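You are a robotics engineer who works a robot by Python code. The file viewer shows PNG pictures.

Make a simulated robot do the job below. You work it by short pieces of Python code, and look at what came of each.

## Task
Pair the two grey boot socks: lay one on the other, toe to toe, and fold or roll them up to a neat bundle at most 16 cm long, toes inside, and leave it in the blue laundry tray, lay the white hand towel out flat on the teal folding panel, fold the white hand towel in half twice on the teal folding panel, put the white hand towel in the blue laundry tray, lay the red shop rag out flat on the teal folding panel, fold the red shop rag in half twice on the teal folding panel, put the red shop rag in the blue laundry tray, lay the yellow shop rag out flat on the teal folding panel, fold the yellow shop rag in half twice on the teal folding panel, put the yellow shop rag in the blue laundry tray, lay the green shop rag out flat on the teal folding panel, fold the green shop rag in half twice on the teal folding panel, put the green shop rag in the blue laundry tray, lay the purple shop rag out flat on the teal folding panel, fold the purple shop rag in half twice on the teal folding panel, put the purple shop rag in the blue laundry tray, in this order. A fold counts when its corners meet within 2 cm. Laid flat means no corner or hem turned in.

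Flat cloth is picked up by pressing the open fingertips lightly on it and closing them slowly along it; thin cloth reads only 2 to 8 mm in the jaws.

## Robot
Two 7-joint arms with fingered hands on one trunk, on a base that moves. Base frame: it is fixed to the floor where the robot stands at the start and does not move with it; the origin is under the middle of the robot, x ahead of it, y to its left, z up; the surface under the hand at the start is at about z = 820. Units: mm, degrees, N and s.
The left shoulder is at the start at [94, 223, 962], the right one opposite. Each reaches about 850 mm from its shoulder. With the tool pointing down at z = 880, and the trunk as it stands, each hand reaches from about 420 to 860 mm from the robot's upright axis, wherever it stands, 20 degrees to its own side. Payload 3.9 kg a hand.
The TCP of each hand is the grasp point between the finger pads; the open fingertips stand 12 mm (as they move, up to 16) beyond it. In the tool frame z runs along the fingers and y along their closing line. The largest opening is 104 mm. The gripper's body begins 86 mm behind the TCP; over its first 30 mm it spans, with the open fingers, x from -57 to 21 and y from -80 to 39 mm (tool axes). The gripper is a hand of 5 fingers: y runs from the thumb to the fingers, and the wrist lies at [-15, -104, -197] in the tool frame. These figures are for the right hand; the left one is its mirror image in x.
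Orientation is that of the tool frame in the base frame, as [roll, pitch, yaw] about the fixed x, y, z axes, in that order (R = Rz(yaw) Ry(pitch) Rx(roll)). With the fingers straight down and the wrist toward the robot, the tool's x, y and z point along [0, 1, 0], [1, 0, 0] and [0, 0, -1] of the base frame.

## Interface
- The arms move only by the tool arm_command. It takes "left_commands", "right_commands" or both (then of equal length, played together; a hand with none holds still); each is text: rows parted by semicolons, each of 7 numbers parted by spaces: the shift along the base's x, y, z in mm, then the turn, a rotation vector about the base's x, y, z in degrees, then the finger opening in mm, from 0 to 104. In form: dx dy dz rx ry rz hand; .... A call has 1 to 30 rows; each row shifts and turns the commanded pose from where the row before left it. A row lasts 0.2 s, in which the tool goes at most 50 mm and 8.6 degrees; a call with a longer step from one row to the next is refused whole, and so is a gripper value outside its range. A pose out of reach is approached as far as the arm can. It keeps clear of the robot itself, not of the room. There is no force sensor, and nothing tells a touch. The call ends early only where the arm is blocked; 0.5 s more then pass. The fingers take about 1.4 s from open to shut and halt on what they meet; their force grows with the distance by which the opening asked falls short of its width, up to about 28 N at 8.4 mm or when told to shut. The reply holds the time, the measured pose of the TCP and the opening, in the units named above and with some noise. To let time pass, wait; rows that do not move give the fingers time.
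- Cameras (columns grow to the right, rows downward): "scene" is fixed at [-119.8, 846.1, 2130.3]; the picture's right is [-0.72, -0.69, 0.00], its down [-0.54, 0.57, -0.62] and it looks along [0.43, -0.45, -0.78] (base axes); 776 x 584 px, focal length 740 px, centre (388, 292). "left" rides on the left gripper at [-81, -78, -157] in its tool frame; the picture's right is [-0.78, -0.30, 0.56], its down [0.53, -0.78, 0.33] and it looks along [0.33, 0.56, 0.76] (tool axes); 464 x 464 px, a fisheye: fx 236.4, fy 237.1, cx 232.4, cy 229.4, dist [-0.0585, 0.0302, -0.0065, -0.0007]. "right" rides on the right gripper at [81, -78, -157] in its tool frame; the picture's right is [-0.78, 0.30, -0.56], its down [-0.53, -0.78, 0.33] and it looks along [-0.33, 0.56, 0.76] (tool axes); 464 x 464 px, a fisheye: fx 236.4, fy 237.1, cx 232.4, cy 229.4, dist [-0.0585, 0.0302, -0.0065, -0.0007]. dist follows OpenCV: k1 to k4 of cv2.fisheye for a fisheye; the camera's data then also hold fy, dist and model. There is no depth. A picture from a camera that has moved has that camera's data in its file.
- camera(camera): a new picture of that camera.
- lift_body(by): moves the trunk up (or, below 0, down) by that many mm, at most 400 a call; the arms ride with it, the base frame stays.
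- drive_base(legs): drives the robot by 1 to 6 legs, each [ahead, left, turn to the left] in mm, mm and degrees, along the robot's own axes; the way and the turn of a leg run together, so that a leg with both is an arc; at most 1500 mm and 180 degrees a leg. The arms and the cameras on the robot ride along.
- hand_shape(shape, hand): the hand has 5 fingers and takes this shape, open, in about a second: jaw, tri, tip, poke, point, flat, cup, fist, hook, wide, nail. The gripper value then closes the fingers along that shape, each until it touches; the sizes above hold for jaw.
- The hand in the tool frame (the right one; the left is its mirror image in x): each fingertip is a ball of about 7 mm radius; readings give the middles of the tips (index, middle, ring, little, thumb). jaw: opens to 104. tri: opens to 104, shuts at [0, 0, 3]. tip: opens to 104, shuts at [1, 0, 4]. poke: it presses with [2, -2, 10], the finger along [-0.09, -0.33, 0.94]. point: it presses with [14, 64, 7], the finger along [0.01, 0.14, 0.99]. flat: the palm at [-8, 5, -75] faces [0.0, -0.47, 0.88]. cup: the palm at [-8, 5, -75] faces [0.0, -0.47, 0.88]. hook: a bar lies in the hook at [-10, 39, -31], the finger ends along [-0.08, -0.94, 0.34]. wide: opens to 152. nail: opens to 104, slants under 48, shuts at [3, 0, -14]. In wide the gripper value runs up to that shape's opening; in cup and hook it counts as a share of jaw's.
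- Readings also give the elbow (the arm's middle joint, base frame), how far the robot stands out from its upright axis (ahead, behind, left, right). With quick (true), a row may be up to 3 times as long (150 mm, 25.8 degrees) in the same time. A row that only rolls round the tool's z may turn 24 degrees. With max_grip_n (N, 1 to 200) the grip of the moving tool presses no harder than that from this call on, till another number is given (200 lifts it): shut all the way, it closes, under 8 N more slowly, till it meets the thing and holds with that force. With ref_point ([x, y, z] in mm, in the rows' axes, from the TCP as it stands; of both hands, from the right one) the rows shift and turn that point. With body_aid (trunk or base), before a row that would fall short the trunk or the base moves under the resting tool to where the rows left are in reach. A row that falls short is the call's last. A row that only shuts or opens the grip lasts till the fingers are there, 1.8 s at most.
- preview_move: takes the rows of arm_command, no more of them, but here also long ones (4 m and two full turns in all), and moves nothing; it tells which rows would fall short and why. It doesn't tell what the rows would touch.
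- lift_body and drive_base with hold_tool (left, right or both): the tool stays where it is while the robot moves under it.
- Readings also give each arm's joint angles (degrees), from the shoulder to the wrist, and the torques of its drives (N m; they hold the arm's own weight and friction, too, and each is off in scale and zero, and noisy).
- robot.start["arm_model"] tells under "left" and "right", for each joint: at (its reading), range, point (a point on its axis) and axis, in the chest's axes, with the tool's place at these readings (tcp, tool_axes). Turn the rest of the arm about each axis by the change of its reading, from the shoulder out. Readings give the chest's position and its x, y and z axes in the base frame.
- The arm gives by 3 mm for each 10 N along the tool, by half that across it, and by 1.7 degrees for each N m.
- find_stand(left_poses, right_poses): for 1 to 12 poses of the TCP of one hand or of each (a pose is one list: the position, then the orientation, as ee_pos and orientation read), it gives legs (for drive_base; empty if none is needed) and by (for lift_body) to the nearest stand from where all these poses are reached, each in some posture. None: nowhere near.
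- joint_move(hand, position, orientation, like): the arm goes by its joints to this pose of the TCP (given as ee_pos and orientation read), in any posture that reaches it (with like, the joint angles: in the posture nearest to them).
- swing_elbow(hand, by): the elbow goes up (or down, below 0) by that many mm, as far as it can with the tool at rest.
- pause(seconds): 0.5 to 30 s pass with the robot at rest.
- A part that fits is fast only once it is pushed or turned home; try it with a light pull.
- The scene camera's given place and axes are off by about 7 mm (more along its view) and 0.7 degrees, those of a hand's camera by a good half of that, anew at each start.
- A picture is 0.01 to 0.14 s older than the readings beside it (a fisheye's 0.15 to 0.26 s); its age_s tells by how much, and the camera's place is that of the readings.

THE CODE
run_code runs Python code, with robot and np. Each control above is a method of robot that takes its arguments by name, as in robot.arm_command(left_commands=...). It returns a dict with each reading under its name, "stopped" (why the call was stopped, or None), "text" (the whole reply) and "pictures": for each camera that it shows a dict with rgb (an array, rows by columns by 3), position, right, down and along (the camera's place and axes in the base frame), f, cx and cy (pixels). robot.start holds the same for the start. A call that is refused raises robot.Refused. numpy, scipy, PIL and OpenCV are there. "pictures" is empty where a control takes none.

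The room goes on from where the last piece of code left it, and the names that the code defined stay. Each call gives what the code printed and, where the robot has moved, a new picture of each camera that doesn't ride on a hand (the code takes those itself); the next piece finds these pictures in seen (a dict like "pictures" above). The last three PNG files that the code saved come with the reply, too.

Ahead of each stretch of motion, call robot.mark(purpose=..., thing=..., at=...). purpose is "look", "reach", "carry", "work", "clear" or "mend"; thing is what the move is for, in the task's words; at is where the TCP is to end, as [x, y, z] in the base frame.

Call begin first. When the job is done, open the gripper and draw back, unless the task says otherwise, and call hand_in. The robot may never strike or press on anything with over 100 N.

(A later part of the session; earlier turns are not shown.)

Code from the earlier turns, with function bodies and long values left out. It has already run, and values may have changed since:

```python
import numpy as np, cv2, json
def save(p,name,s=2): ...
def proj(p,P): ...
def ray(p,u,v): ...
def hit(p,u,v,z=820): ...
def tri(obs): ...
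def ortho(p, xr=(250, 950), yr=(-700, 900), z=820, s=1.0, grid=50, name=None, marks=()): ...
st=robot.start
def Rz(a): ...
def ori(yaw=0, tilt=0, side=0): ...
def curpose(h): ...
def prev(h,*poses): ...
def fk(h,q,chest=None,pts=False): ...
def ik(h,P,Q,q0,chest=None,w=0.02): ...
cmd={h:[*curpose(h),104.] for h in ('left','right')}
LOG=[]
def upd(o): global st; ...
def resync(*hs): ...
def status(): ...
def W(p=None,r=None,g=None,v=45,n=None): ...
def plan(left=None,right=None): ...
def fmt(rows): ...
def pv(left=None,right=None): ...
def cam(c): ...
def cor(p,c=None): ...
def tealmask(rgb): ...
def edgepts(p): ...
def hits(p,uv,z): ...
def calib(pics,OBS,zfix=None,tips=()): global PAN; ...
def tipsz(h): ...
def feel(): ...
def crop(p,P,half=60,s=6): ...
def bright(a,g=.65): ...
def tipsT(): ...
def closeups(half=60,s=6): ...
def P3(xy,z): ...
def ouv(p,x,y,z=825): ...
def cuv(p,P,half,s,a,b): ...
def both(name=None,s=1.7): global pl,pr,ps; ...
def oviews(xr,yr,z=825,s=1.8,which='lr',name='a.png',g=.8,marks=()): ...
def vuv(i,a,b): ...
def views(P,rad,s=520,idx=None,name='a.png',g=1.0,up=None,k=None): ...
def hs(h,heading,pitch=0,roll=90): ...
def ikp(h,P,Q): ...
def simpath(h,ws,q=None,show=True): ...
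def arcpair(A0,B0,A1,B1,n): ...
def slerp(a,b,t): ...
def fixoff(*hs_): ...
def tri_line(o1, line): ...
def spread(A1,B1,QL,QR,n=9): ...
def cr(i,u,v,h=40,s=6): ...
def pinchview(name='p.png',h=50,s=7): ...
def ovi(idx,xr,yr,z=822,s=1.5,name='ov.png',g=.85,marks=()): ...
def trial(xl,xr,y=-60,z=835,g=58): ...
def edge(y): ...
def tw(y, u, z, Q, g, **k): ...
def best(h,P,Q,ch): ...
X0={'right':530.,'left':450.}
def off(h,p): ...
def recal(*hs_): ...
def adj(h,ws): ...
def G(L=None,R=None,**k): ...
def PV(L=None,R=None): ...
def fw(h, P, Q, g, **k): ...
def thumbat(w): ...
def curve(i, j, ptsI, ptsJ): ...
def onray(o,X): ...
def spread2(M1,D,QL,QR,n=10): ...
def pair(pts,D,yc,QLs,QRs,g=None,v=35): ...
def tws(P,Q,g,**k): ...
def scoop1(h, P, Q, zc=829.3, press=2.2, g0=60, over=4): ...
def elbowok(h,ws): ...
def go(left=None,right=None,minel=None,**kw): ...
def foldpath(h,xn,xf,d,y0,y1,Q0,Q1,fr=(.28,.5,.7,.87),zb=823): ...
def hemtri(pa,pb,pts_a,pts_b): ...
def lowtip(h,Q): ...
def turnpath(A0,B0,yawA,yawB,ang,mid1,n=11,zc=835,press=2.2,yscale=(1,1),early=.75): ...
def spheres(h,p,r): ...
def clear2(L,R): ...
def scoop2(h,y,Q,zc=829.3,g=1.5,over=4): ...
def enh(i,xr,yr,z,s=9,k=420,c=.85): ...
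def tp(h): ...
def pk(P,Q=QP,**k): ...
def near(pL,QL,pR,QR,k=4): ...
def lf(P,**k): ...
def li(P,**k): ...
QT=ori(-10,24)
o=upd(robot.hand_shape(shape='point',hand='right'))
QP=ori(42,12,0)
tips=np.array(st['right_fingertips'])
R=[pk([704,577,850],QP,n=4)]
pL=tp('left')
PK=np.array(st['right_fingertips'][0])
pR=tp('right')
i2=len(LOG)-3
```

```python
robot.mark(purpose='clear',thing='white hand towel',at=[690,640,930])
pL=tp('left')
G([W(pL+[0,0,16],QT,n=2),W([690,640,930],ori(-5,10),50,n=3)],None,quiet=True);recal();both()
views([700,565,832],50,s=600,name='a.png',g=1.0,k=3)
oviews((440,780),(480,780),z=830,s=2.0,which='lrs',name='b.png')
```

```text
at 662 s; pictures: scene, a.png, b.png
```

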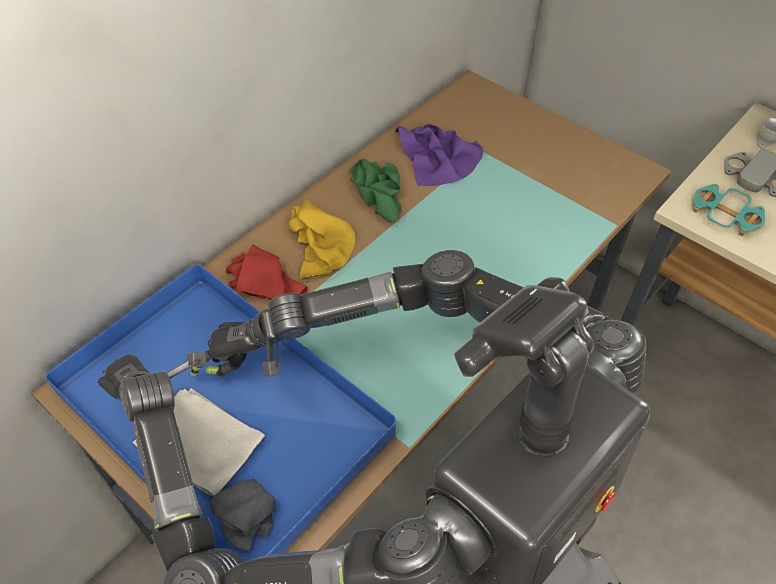

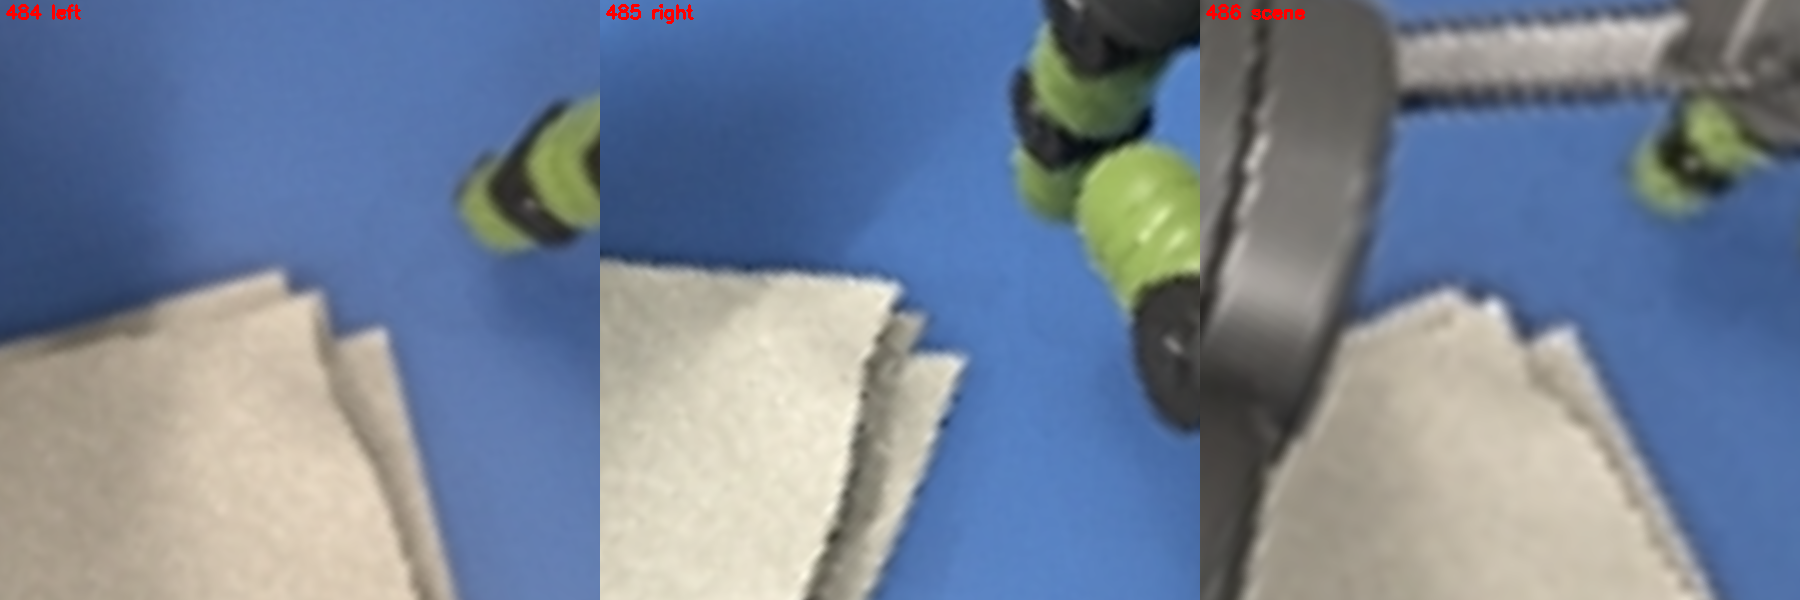

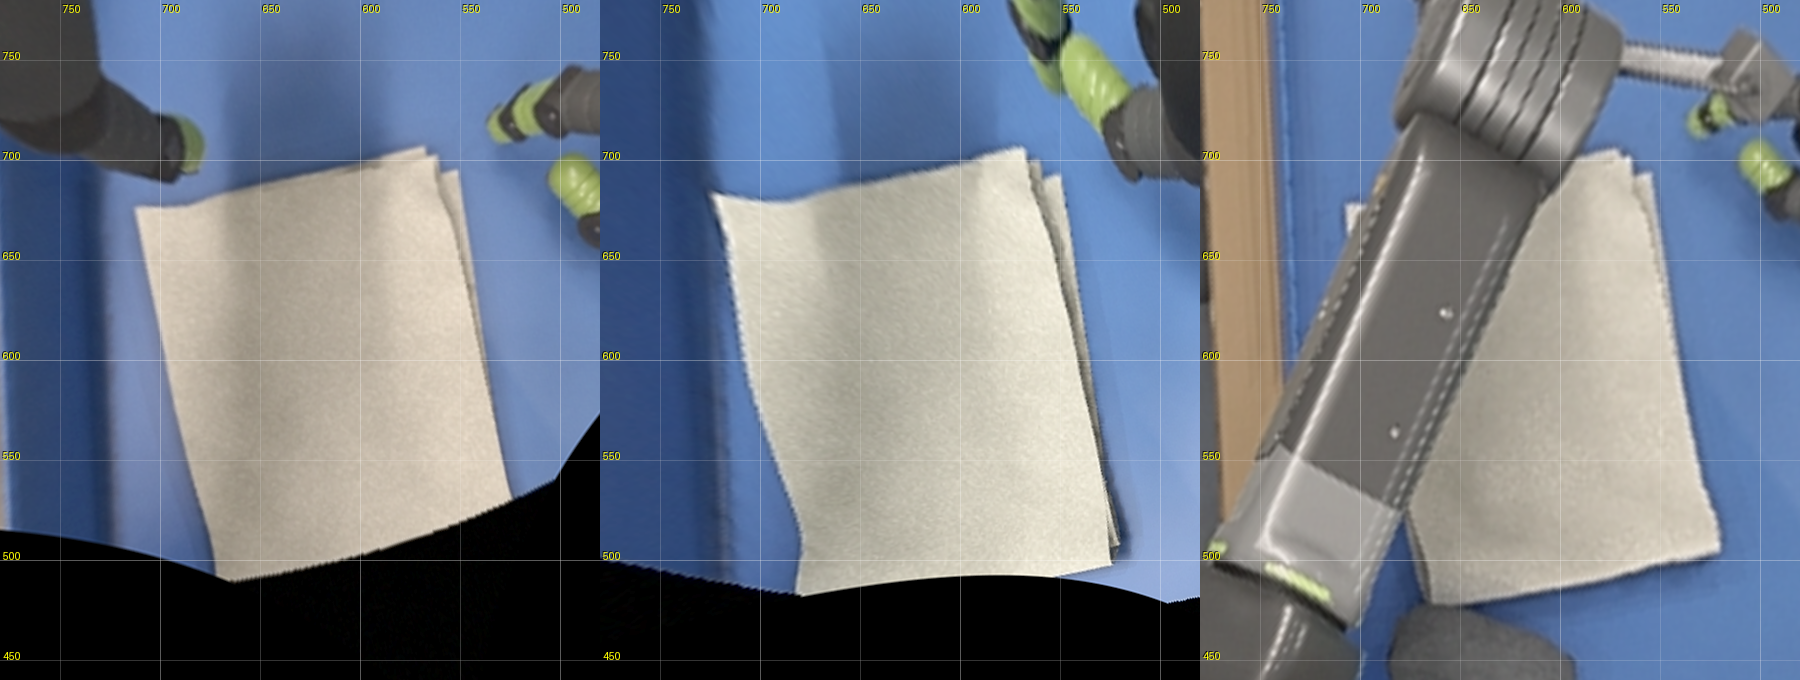

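```python
views([810,265,840],130,s=600,idx=[425,413,426,486,484,485],name='a.png',g=0.8,k=3)
oviews((660,980),(-460,360),z=835,s=1.9,which='s',name='b.png')
```

```text
at 662 s; pictures: a.png, b.png
```

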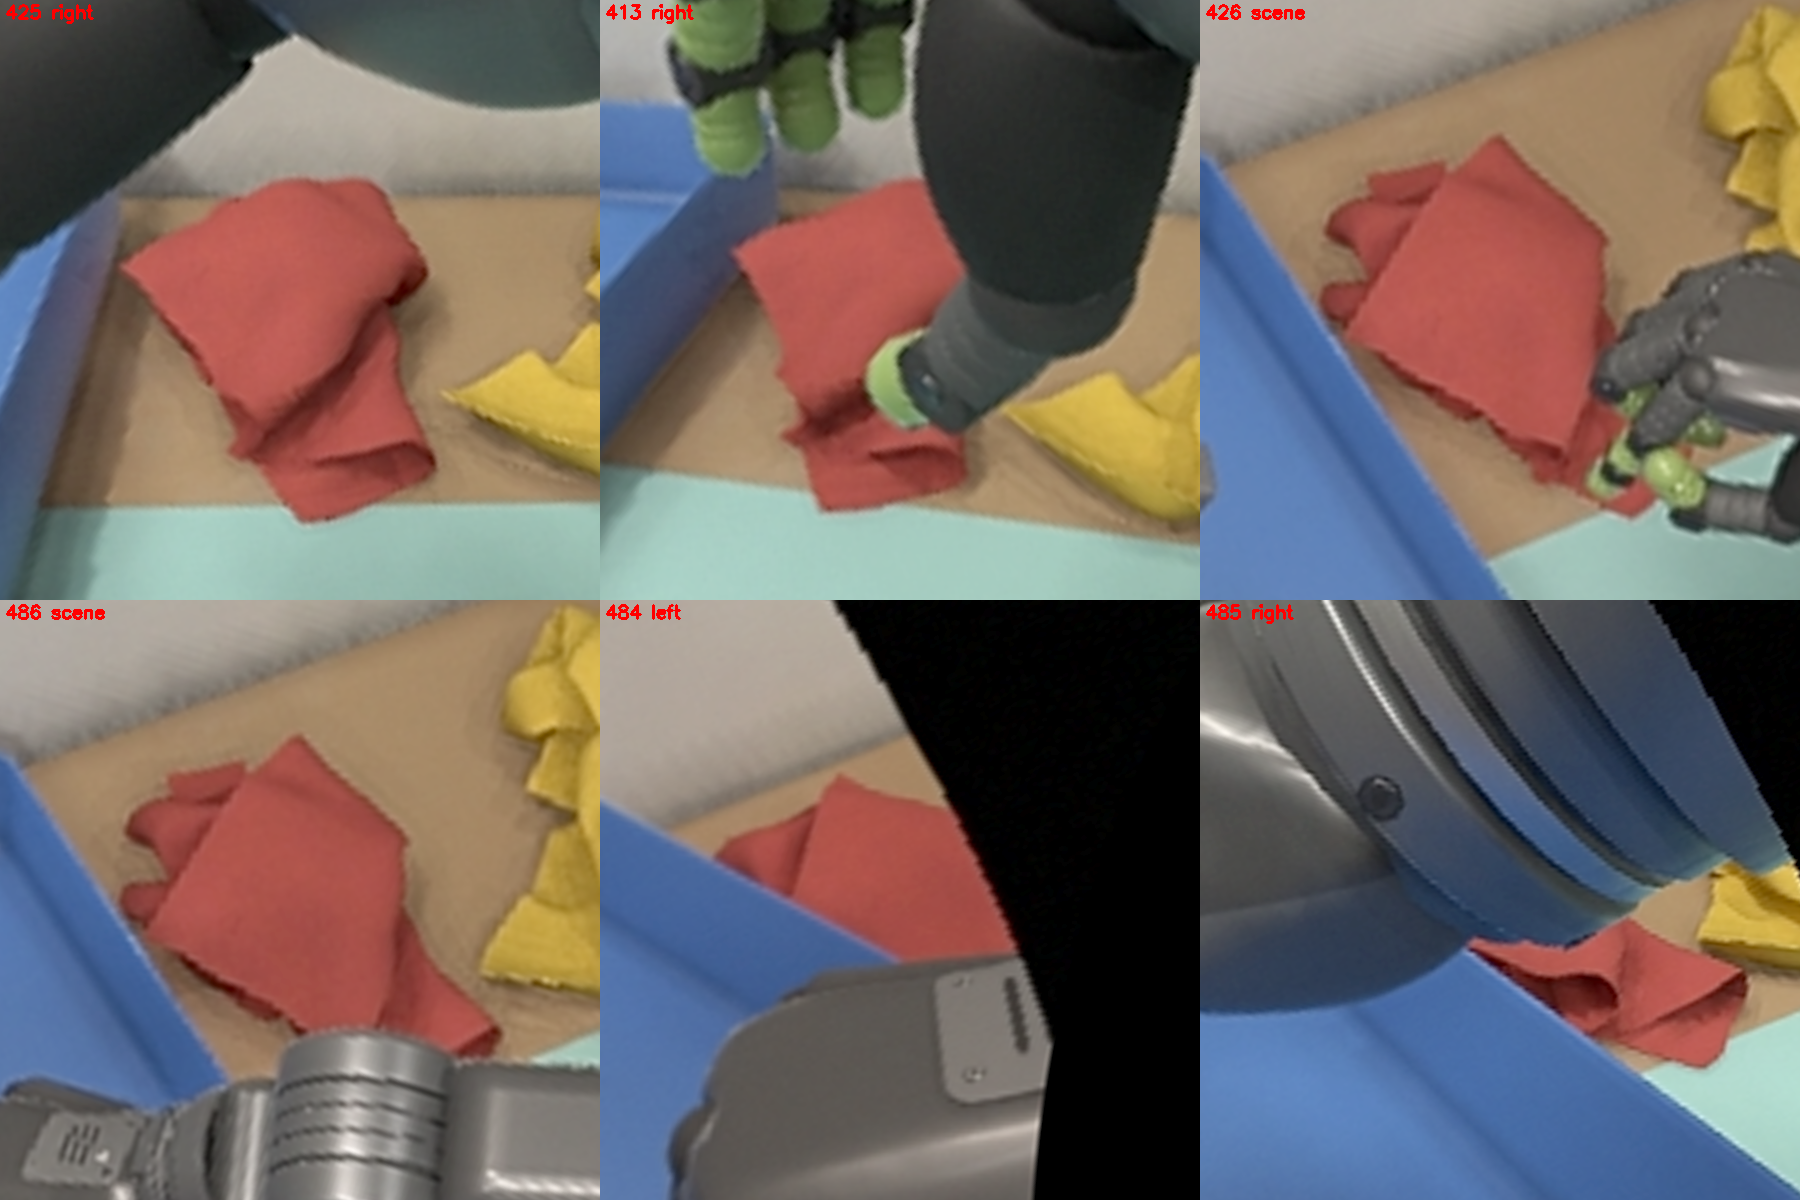

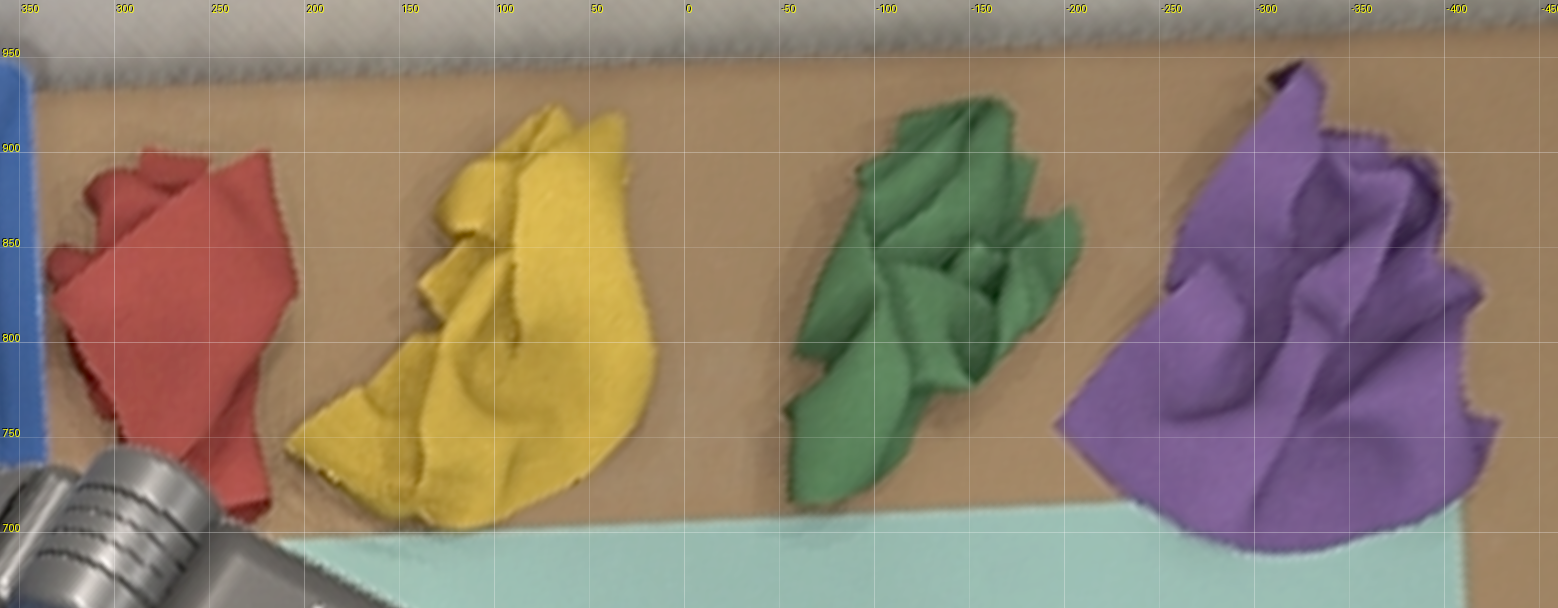

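```python
print('flap',tri([vuv(425,120,266),vuv(413,133,252),vuv(486,146,338)]))
print('near',tri([vuv(425,303,523),vuv(413,224,512),vuv(426,435,518),vuv(485,515,467)]))
print('nearfold',tri([vuv(425,436,463),vuv(413,368,466),vuv(486,501,430),vuv(485,547,375)]))
print('far',tri([vuv(425,378,185),vuv(486,299,135),vuv(484,238,174)]))
print('bend',tri([vuv(425,428,268),vuv(486,408,243)]))
print('yellow',tri([vuv(425,442,395),vuv(413,402,410),vuv(486,480,372),vuv(485,497,337)]))
```

```text
flap (array([806.3, 340.8, 856.7]), [0.9, 0.8, 1.3])
near (array([688.8, 258.7, 826.4]), [1.4, 2.0, 2.5, 2.8])
nearfold (array([714.3, 214. , 835.1]), [2.5, 1.6, 2.7, 3.1])
far (array([880.9, 230.3, 861.8]), [1.1, 1.7, 1.5])
bend (array([809.6, 212. , 855.4]), [1.8, 1.8])
yellow (array([746.1, 208.7, 837.5]), [0.6, 1.8, 2.3, 1.8])
at 662 s; pictures: none, as the robot has not moved
```

```python
robot.mark(purpose='reach',thing='red shop rag',at=[675,250,865])
G([W([600,600,985],ori(-10,25),50,n=3)],[W([650,440,925],ori(35,10),None,n=3)],quiet=True)
o=upd(robot.hand_shape(shape='jaw',hand='right'));cmd['right'][2]=104
QD=ori(-4,-9)
R=[fw('right',[700,320,935],ori(12,0),70,n=3),fw('right',[711,250,865],QD,60,n=3)]
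print(PV(None,R));G(None,R);recal();both('b.png');print(tipsz('right').round(1))
views([712,250,830],60,s=600,name='a.png',g=0.8,k=3)
```

```text
right maxerr 0 min elbow z 1120 min wrist z 1087 q [90, 17, -94, 60, 67, -66, 53] elbow [370.0, 53.0, 1120.0] wrist [602.0, 245.0, 1087.0]
every row is in reach
t=667.8 rows 7
left [597.6 600.6 986.7] err [-2.4  0.6  1.7] ang 0.0 gap 50.6 elbow [210.0, 832.0, 1019.0] q [50, 55, -38, 114, 37, -60, 38]
right [674.7 256.4 874.7] err [-0.6  1.4 -1. ] ang 0.1 gap 61.8 elbow [370.0, 50.0, 1115.0] q [88, 17, -91, 61, 64, -68, 54]
[[712.1 260.2 864.4]
 [709.9 243.4 864.5]
 [709.9 226.8 869.2]
 [708.3 212.6 879.7]
 [636.7 259.7 878.2]]
at 668 s; pictures: scene, b.png, a.png
```

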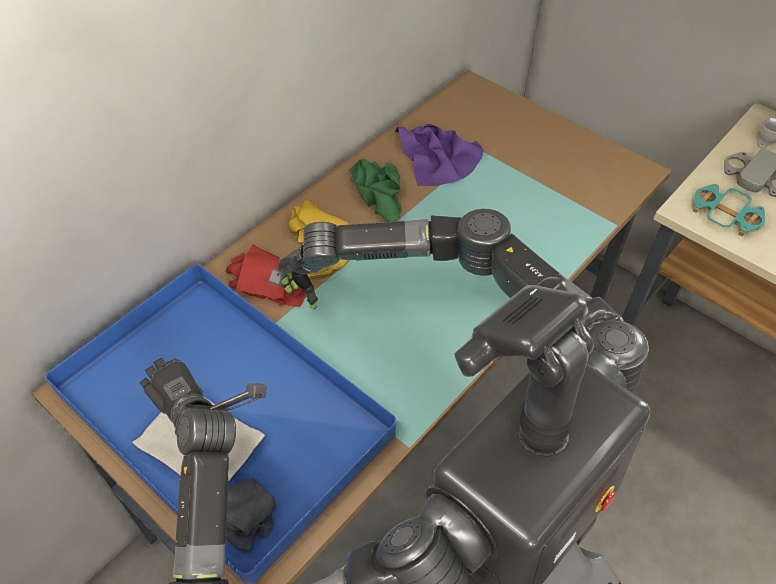

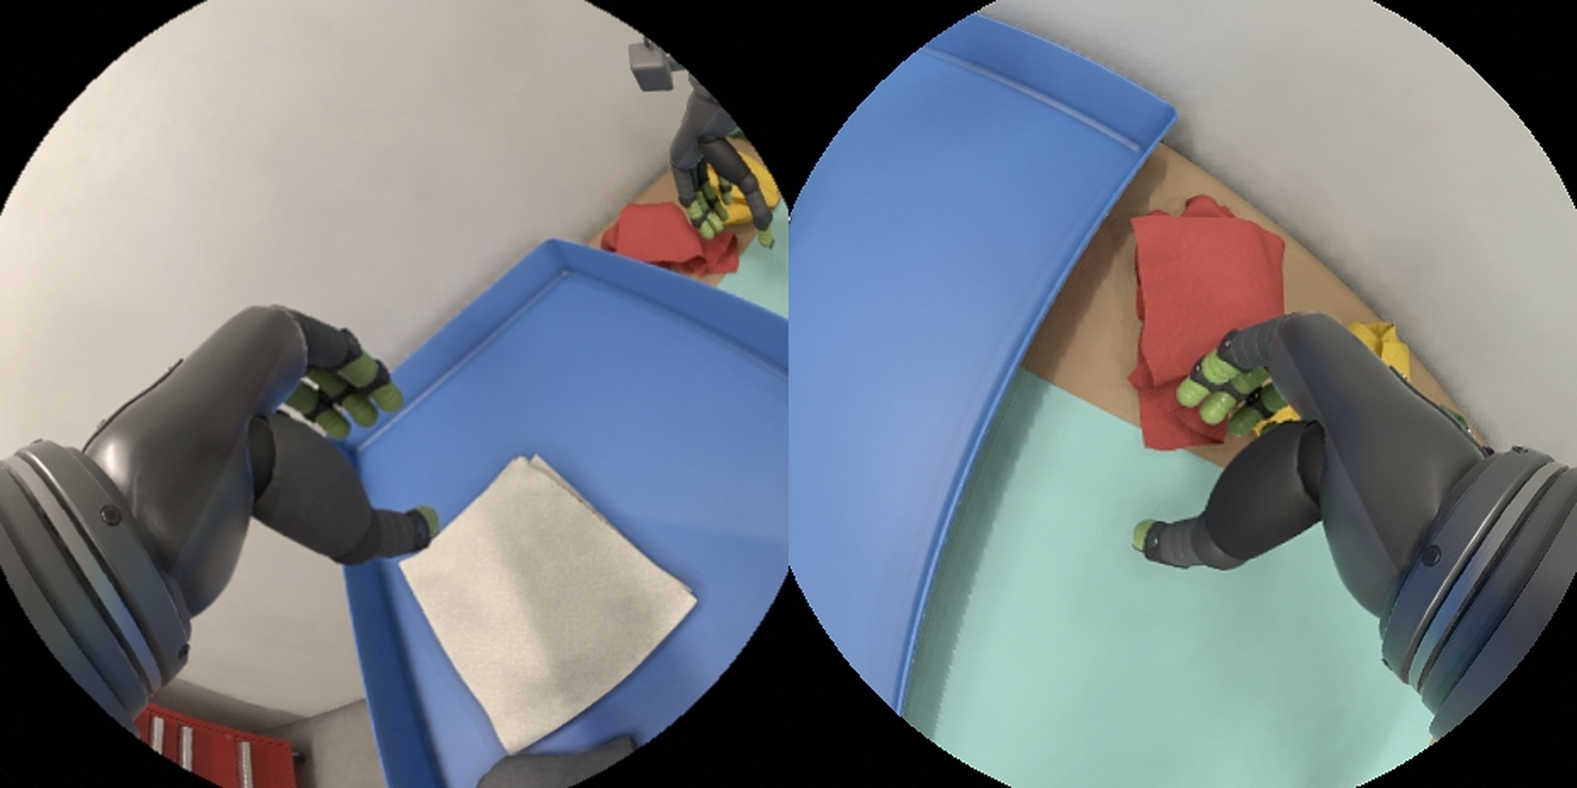

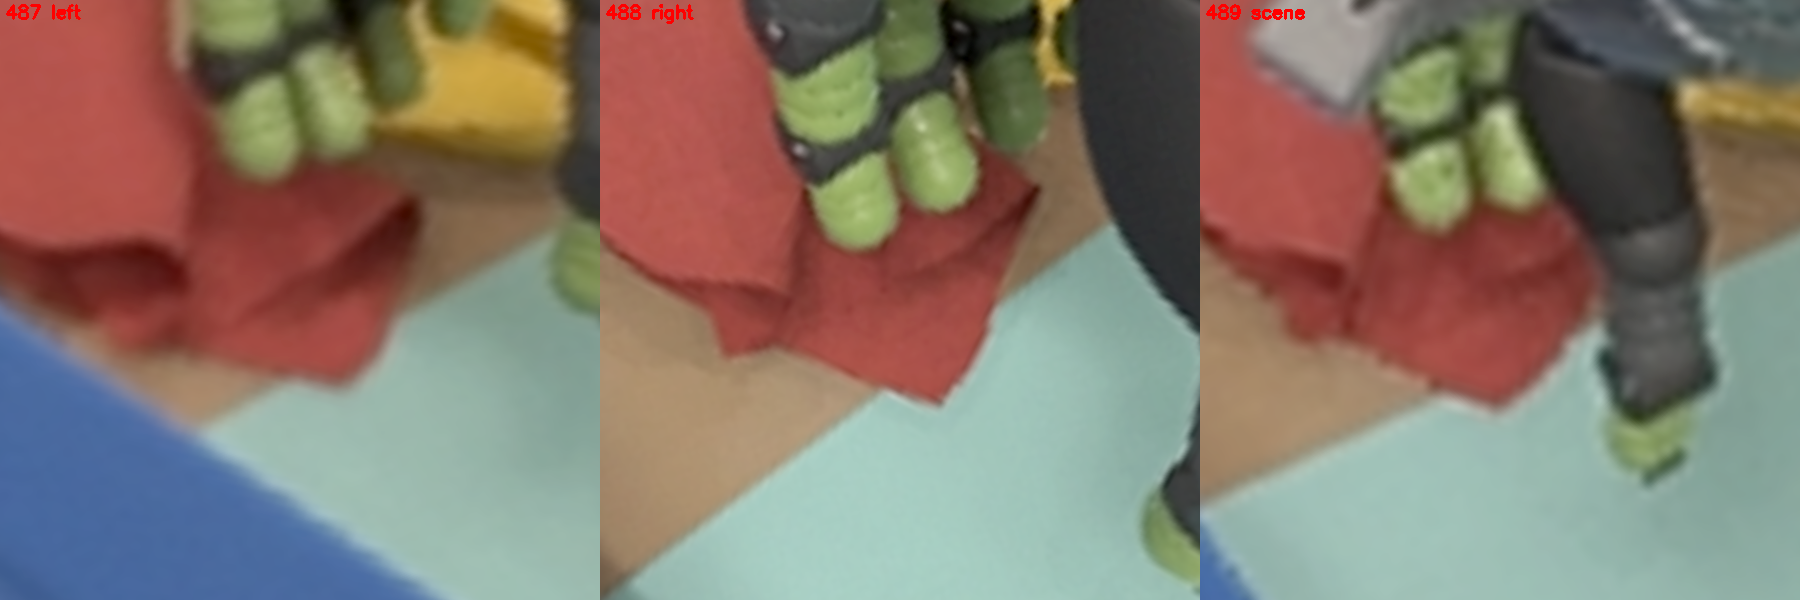

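```python
robot.mark(purpose='carry',thing='red shop rag',at=[450,250,836])
G(None,[fw('right',[709.5,251,836],QD,60,v=15),fw('right',[709.5,251,826],QD,60,n=2),W(n=1)],quiet=True);feel();print(tp('right'))
G(None,[fw('right',[660,248,826],QD,60,v=18)],quiet=True);feel();print(tp('right'));both()
views([665,250,830],70,s=600,name='a.png',g=0.8,k=3)
```

```text
left cmdz 985.0 z 988.0 tips [ 991.2  991.5  995.3 1006.4  964.7] gap 50.6 tq [12.13, 4.62, 6.44, 2.4, -0.58, 1.07, -0.03]
right cmdz 836.3 z 837.8 tips [821.5 820.9 825.6 836.1 834. ] gap 60.6 tq [14.26, 1.08, 4.91, -0.19, -0.22, 0.02, 0.06]
[673.78073531 256.00383905 835.34375323]
left cmdz 985.0 z 987.6 tips [ 990.8  991.1  994.9 1006.   964.3] gap 50.6 tq [12.51, 5.09, 6.72, 2.29, -0.67, 0.94, -0.03]
right cmdz 835.8 z 838.5 tips [821.5 822.1 826.4 836.9 834.5] gap 62.0 tq [12.97, 0.83, 5.93, 0.37, 0.25, -0.3, -0.15]
[624.28073531 253.00383905 835.34375323]
at 671 s; pictures: scene, a.png
```

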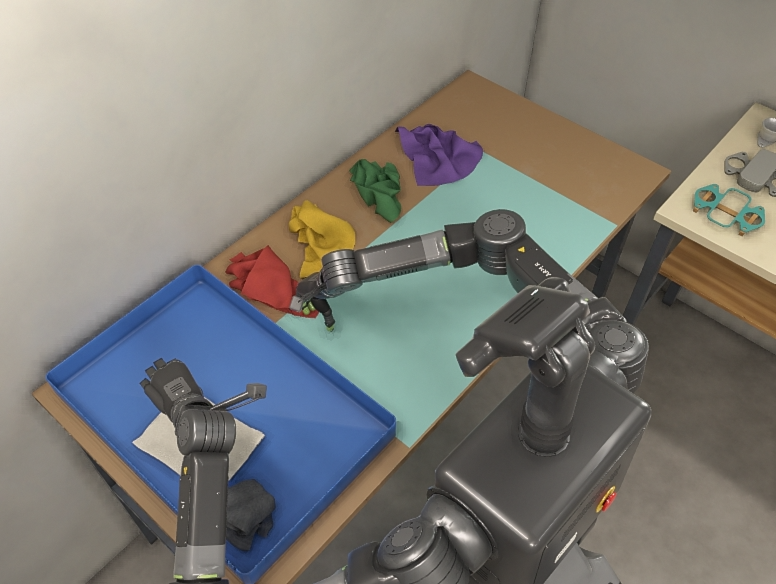

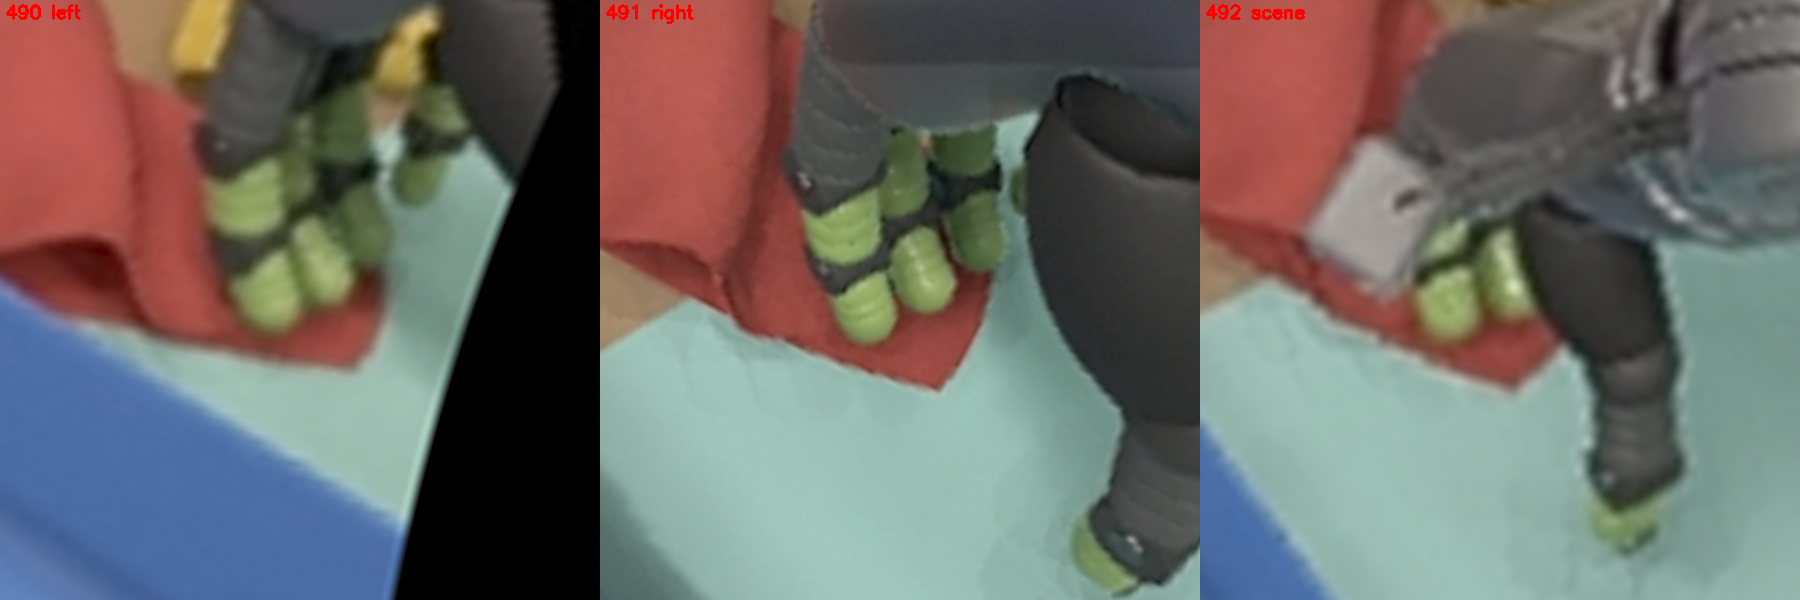

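```python
R=[fw('right',[490,245,826],QD,60,v=30)]
print(PV(None,R));G(None,R,quiet=True);feel();print(tp('right'));both('b.png')
oviews((400,950),(50,400),z=828,s=1.6,which='lrs',name='a.png')
```

```text
right maxerr 0 min elbow z 1089 min wrist z 1045 q [82, 37, -96, 117, 48, -81, 89] elbow [318.0, -53.0, 1089.0] wrist [381.0, 240.0, 1045.0]
every row is in reach
left cmdz 985.0 z 987.7 tips [ 990.9  991.2  995.  1006.1  964.4] gap 50.6 tq [12.72, 5.58, 7.0, 2.82, -0.66, 0.92, 0.03]
right cmdz 834.2 z 837.7 tips [821.3 821.7 825.8 836.2 833.6] gap 60.8 tq [9.22, 1.58, 4.33, 0.9, 0.73, -0.23, -0.12]
[454.28073531 250.00383905 835.34375323]
at 673 s; pictures: scene, b.png, a.png
```

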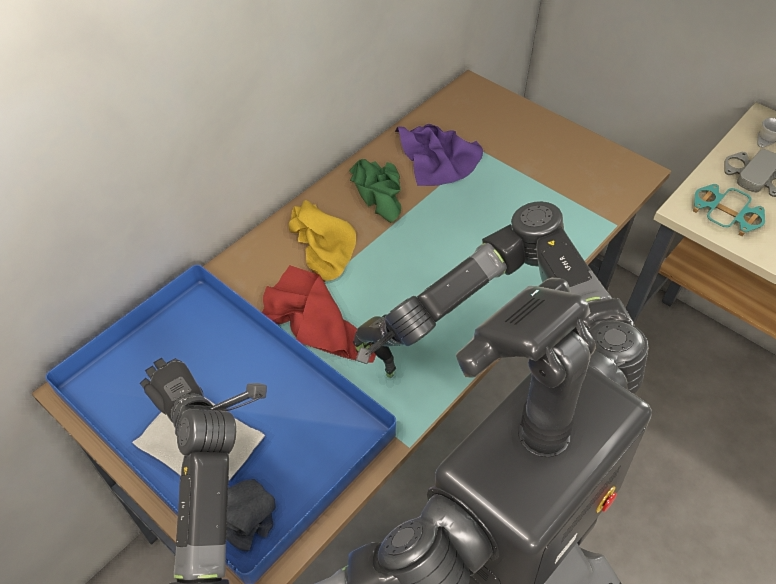

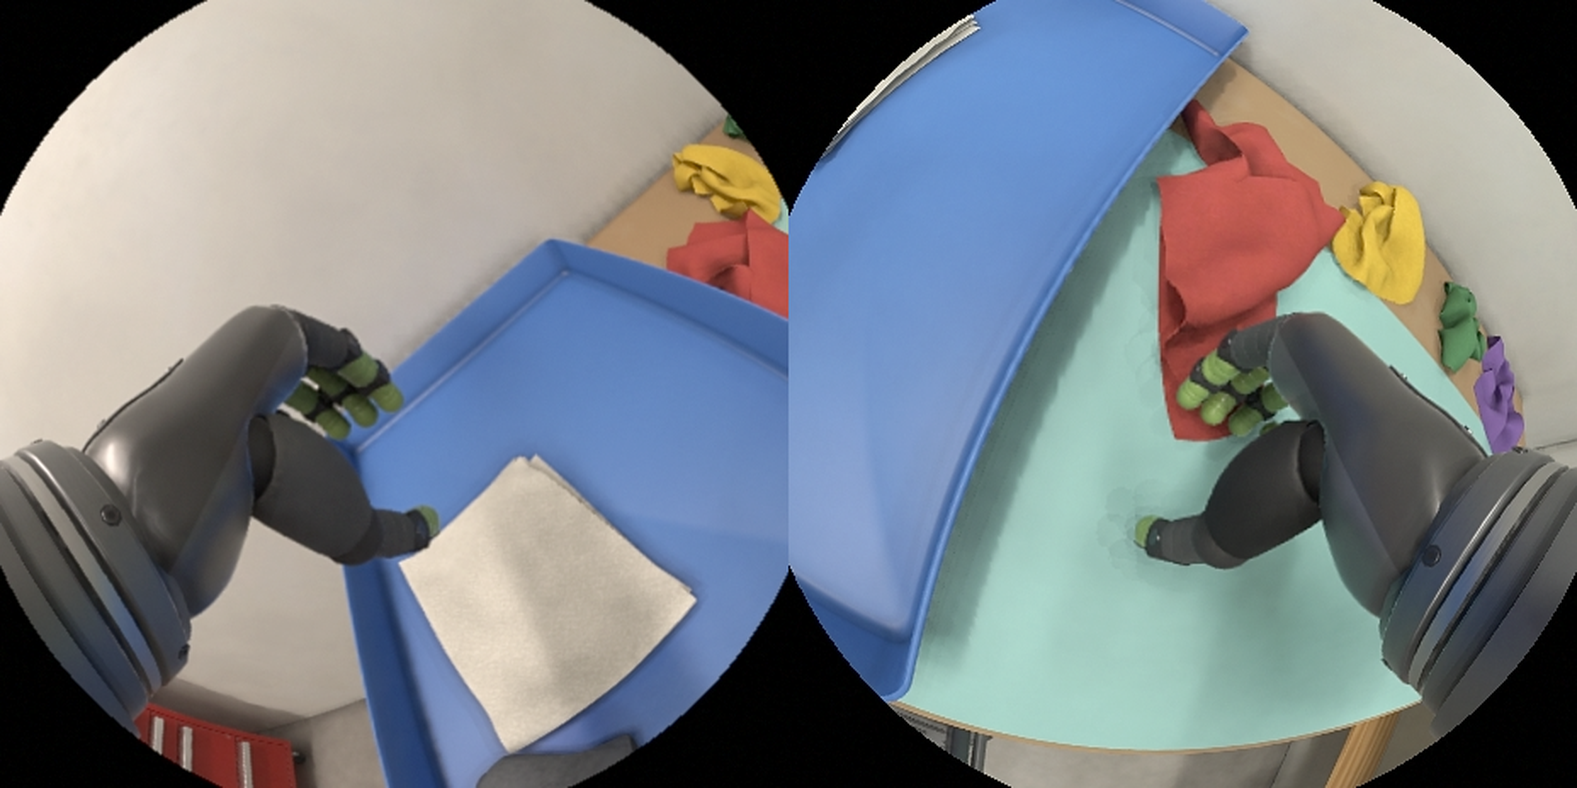

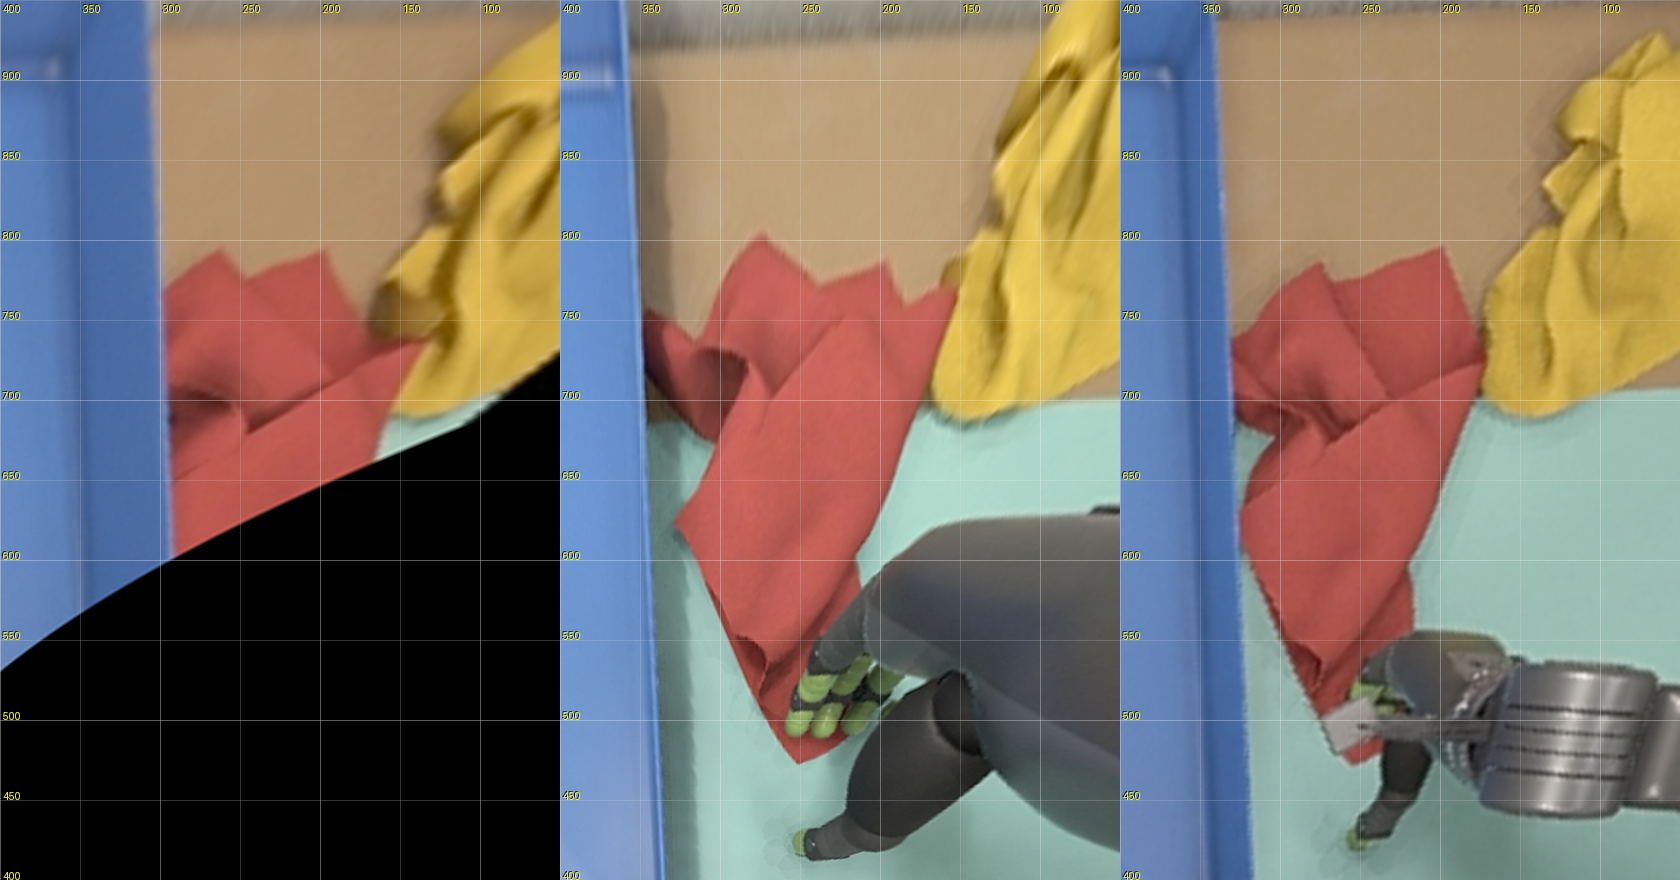

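```python
robot.mark(purpose='carry',thing='red shop rag',at=[312,-11,836])
c0={h:[cmd[h][0].copy(),cmd[h][1]] for h in ('left','right')};e0={h:curpose(h)[0]-tp(h) for h in ('left','right')};p0={h:curpose(h)[0].copy() for h in ('left','right')}
o=upd(robot.drive_base(legs=[[-142,0,0],[0,-261,0]]));print(o['stopped']);print({k:v for k,v in o.items() if 'base' in k or 'chest' in k})
resync()
for h in ('left','right'): X0[h]=cmd[h][0][0];print(h,p0[h],cmd[h][0],e0[h])
feel();both('b.png');print(tipsz('right').round(1))
oviews((250,800),(-150,400),z=828,s=1.3,which='rs',name='a.png')
```

```text
None
{'chest position': [-130.8, 83.1, 1144.4], 'chest axes': [[0.998, -0.0035, -0.0637], [0.0035, 1.0, -0.0009], [0.0637, 0.0007, 0.998]]}
left [598.3 601.  987.7] [453.1 333.  988.2] [0.7 0.4 1. ]
right [456.4 250.3 837.7] [311.  -18.4 837.7] [2.11926469 0.29616095 2.35624677]
left cmdz 988.2 z 988.2 tips [ 991.4  991.7  995.5 1006.6  964.9] gap 50.6 tq [12.06, 5.44, 6.98, 2.71, -0.56, 1.05, 0.05]
right cmdz 837.7 z 837.7 tips [821.3 821.7 825.8 836.4 833.6] gap 61.5 tq [9.2, 1.59, 4.59, 1.05, 0.38, -0.01, -0.11]
[[347.8 -14.7 828.3]
 [346.4 -32.  828.7]
 [346.1 -48.2 832.8]
 [346.2 -63.5 843.4]
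 [273.  -14.9 840.6]]
at 676 s; pictures: scene, b.png, a.png
```

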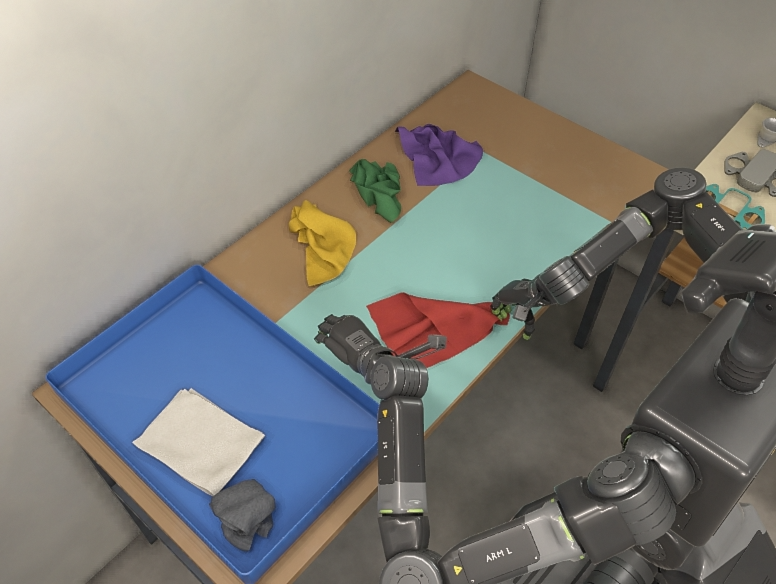

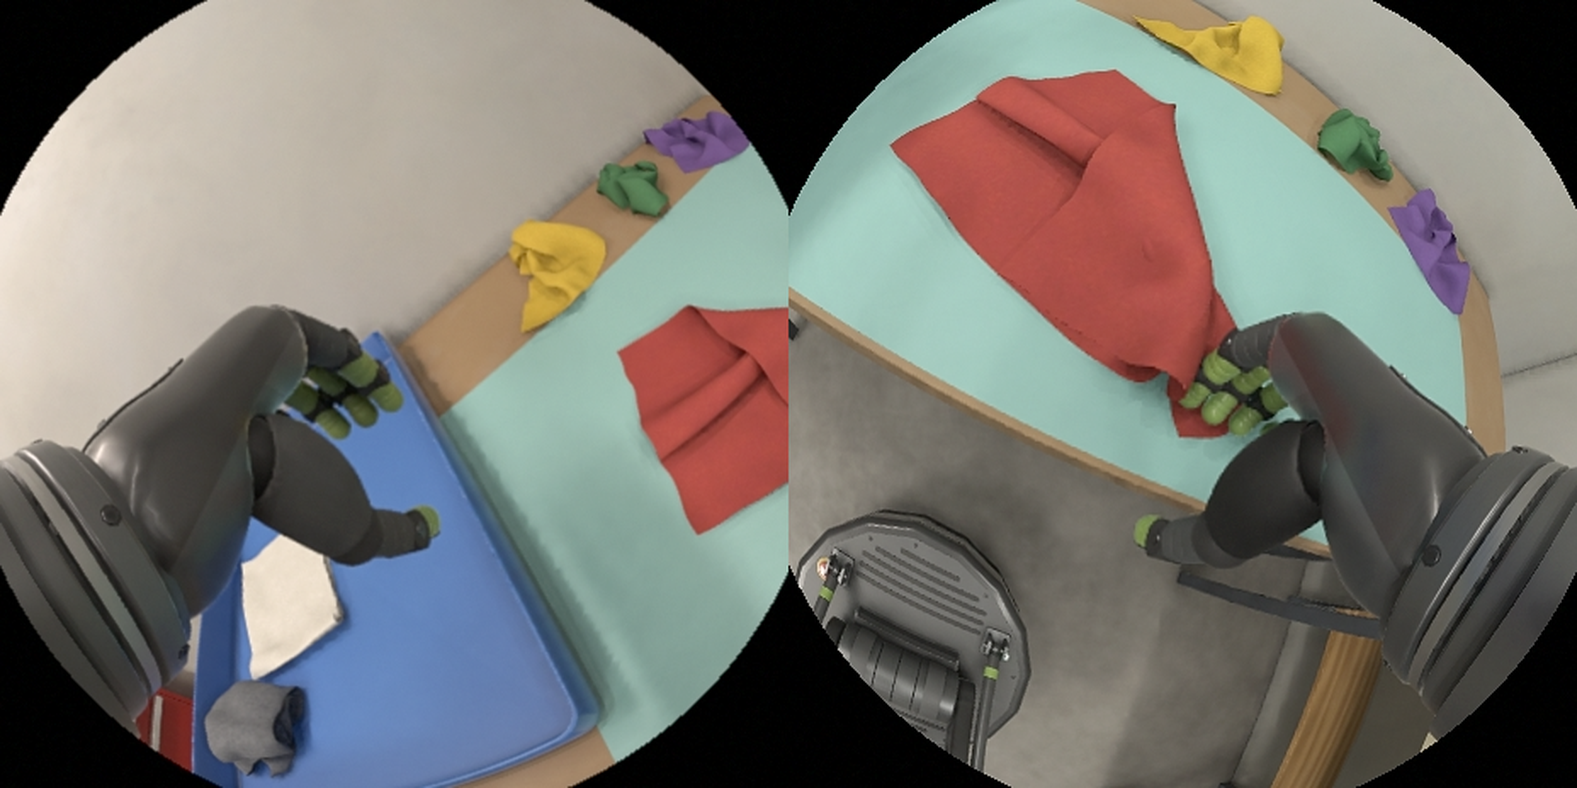

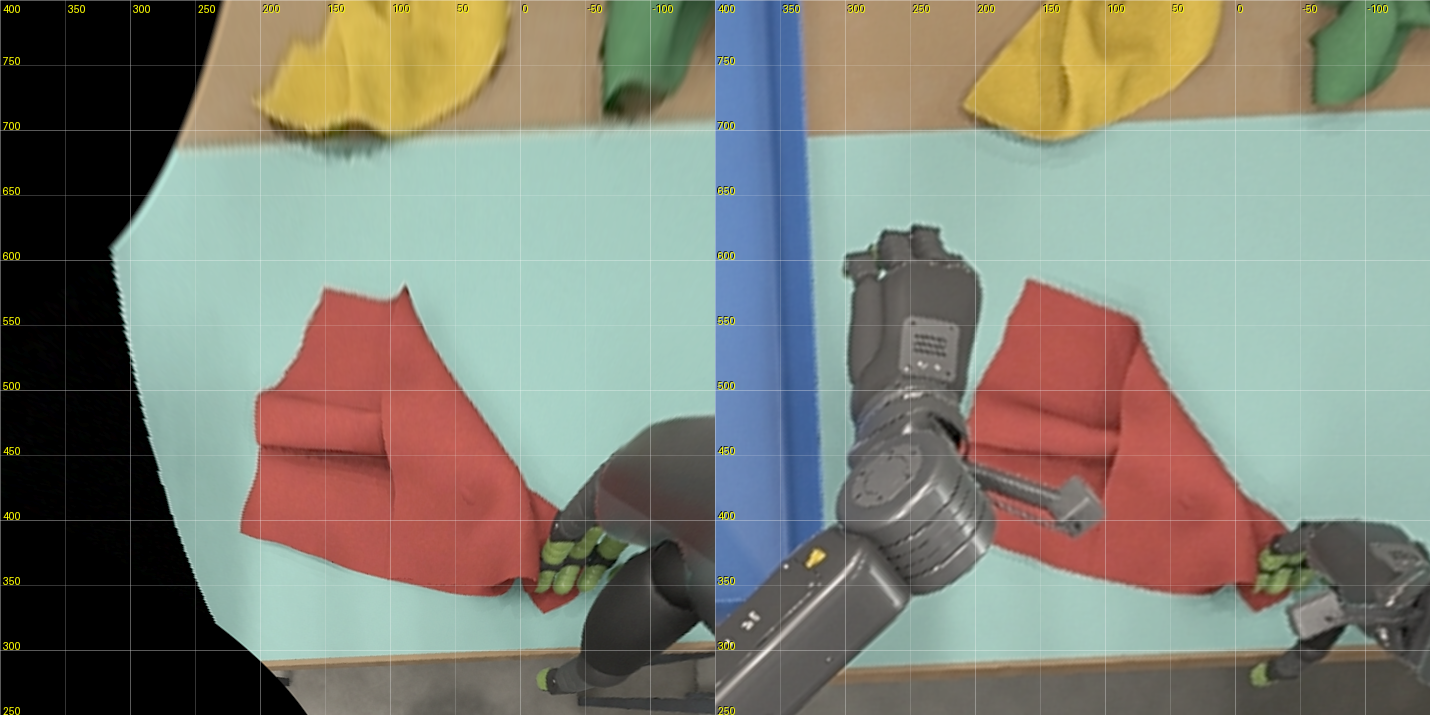

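```python
views([350,-10,828],70,s=700,idx=[len(LOG)-2,len(LOG)-1],name='a.png',g=0.7,k=2)
oviews((300,450),(-80,240),z=824,s=3.0,which='r',name='b.png',g=.65)
```

```text
at 676 s; pictures: a.png, b.png
```

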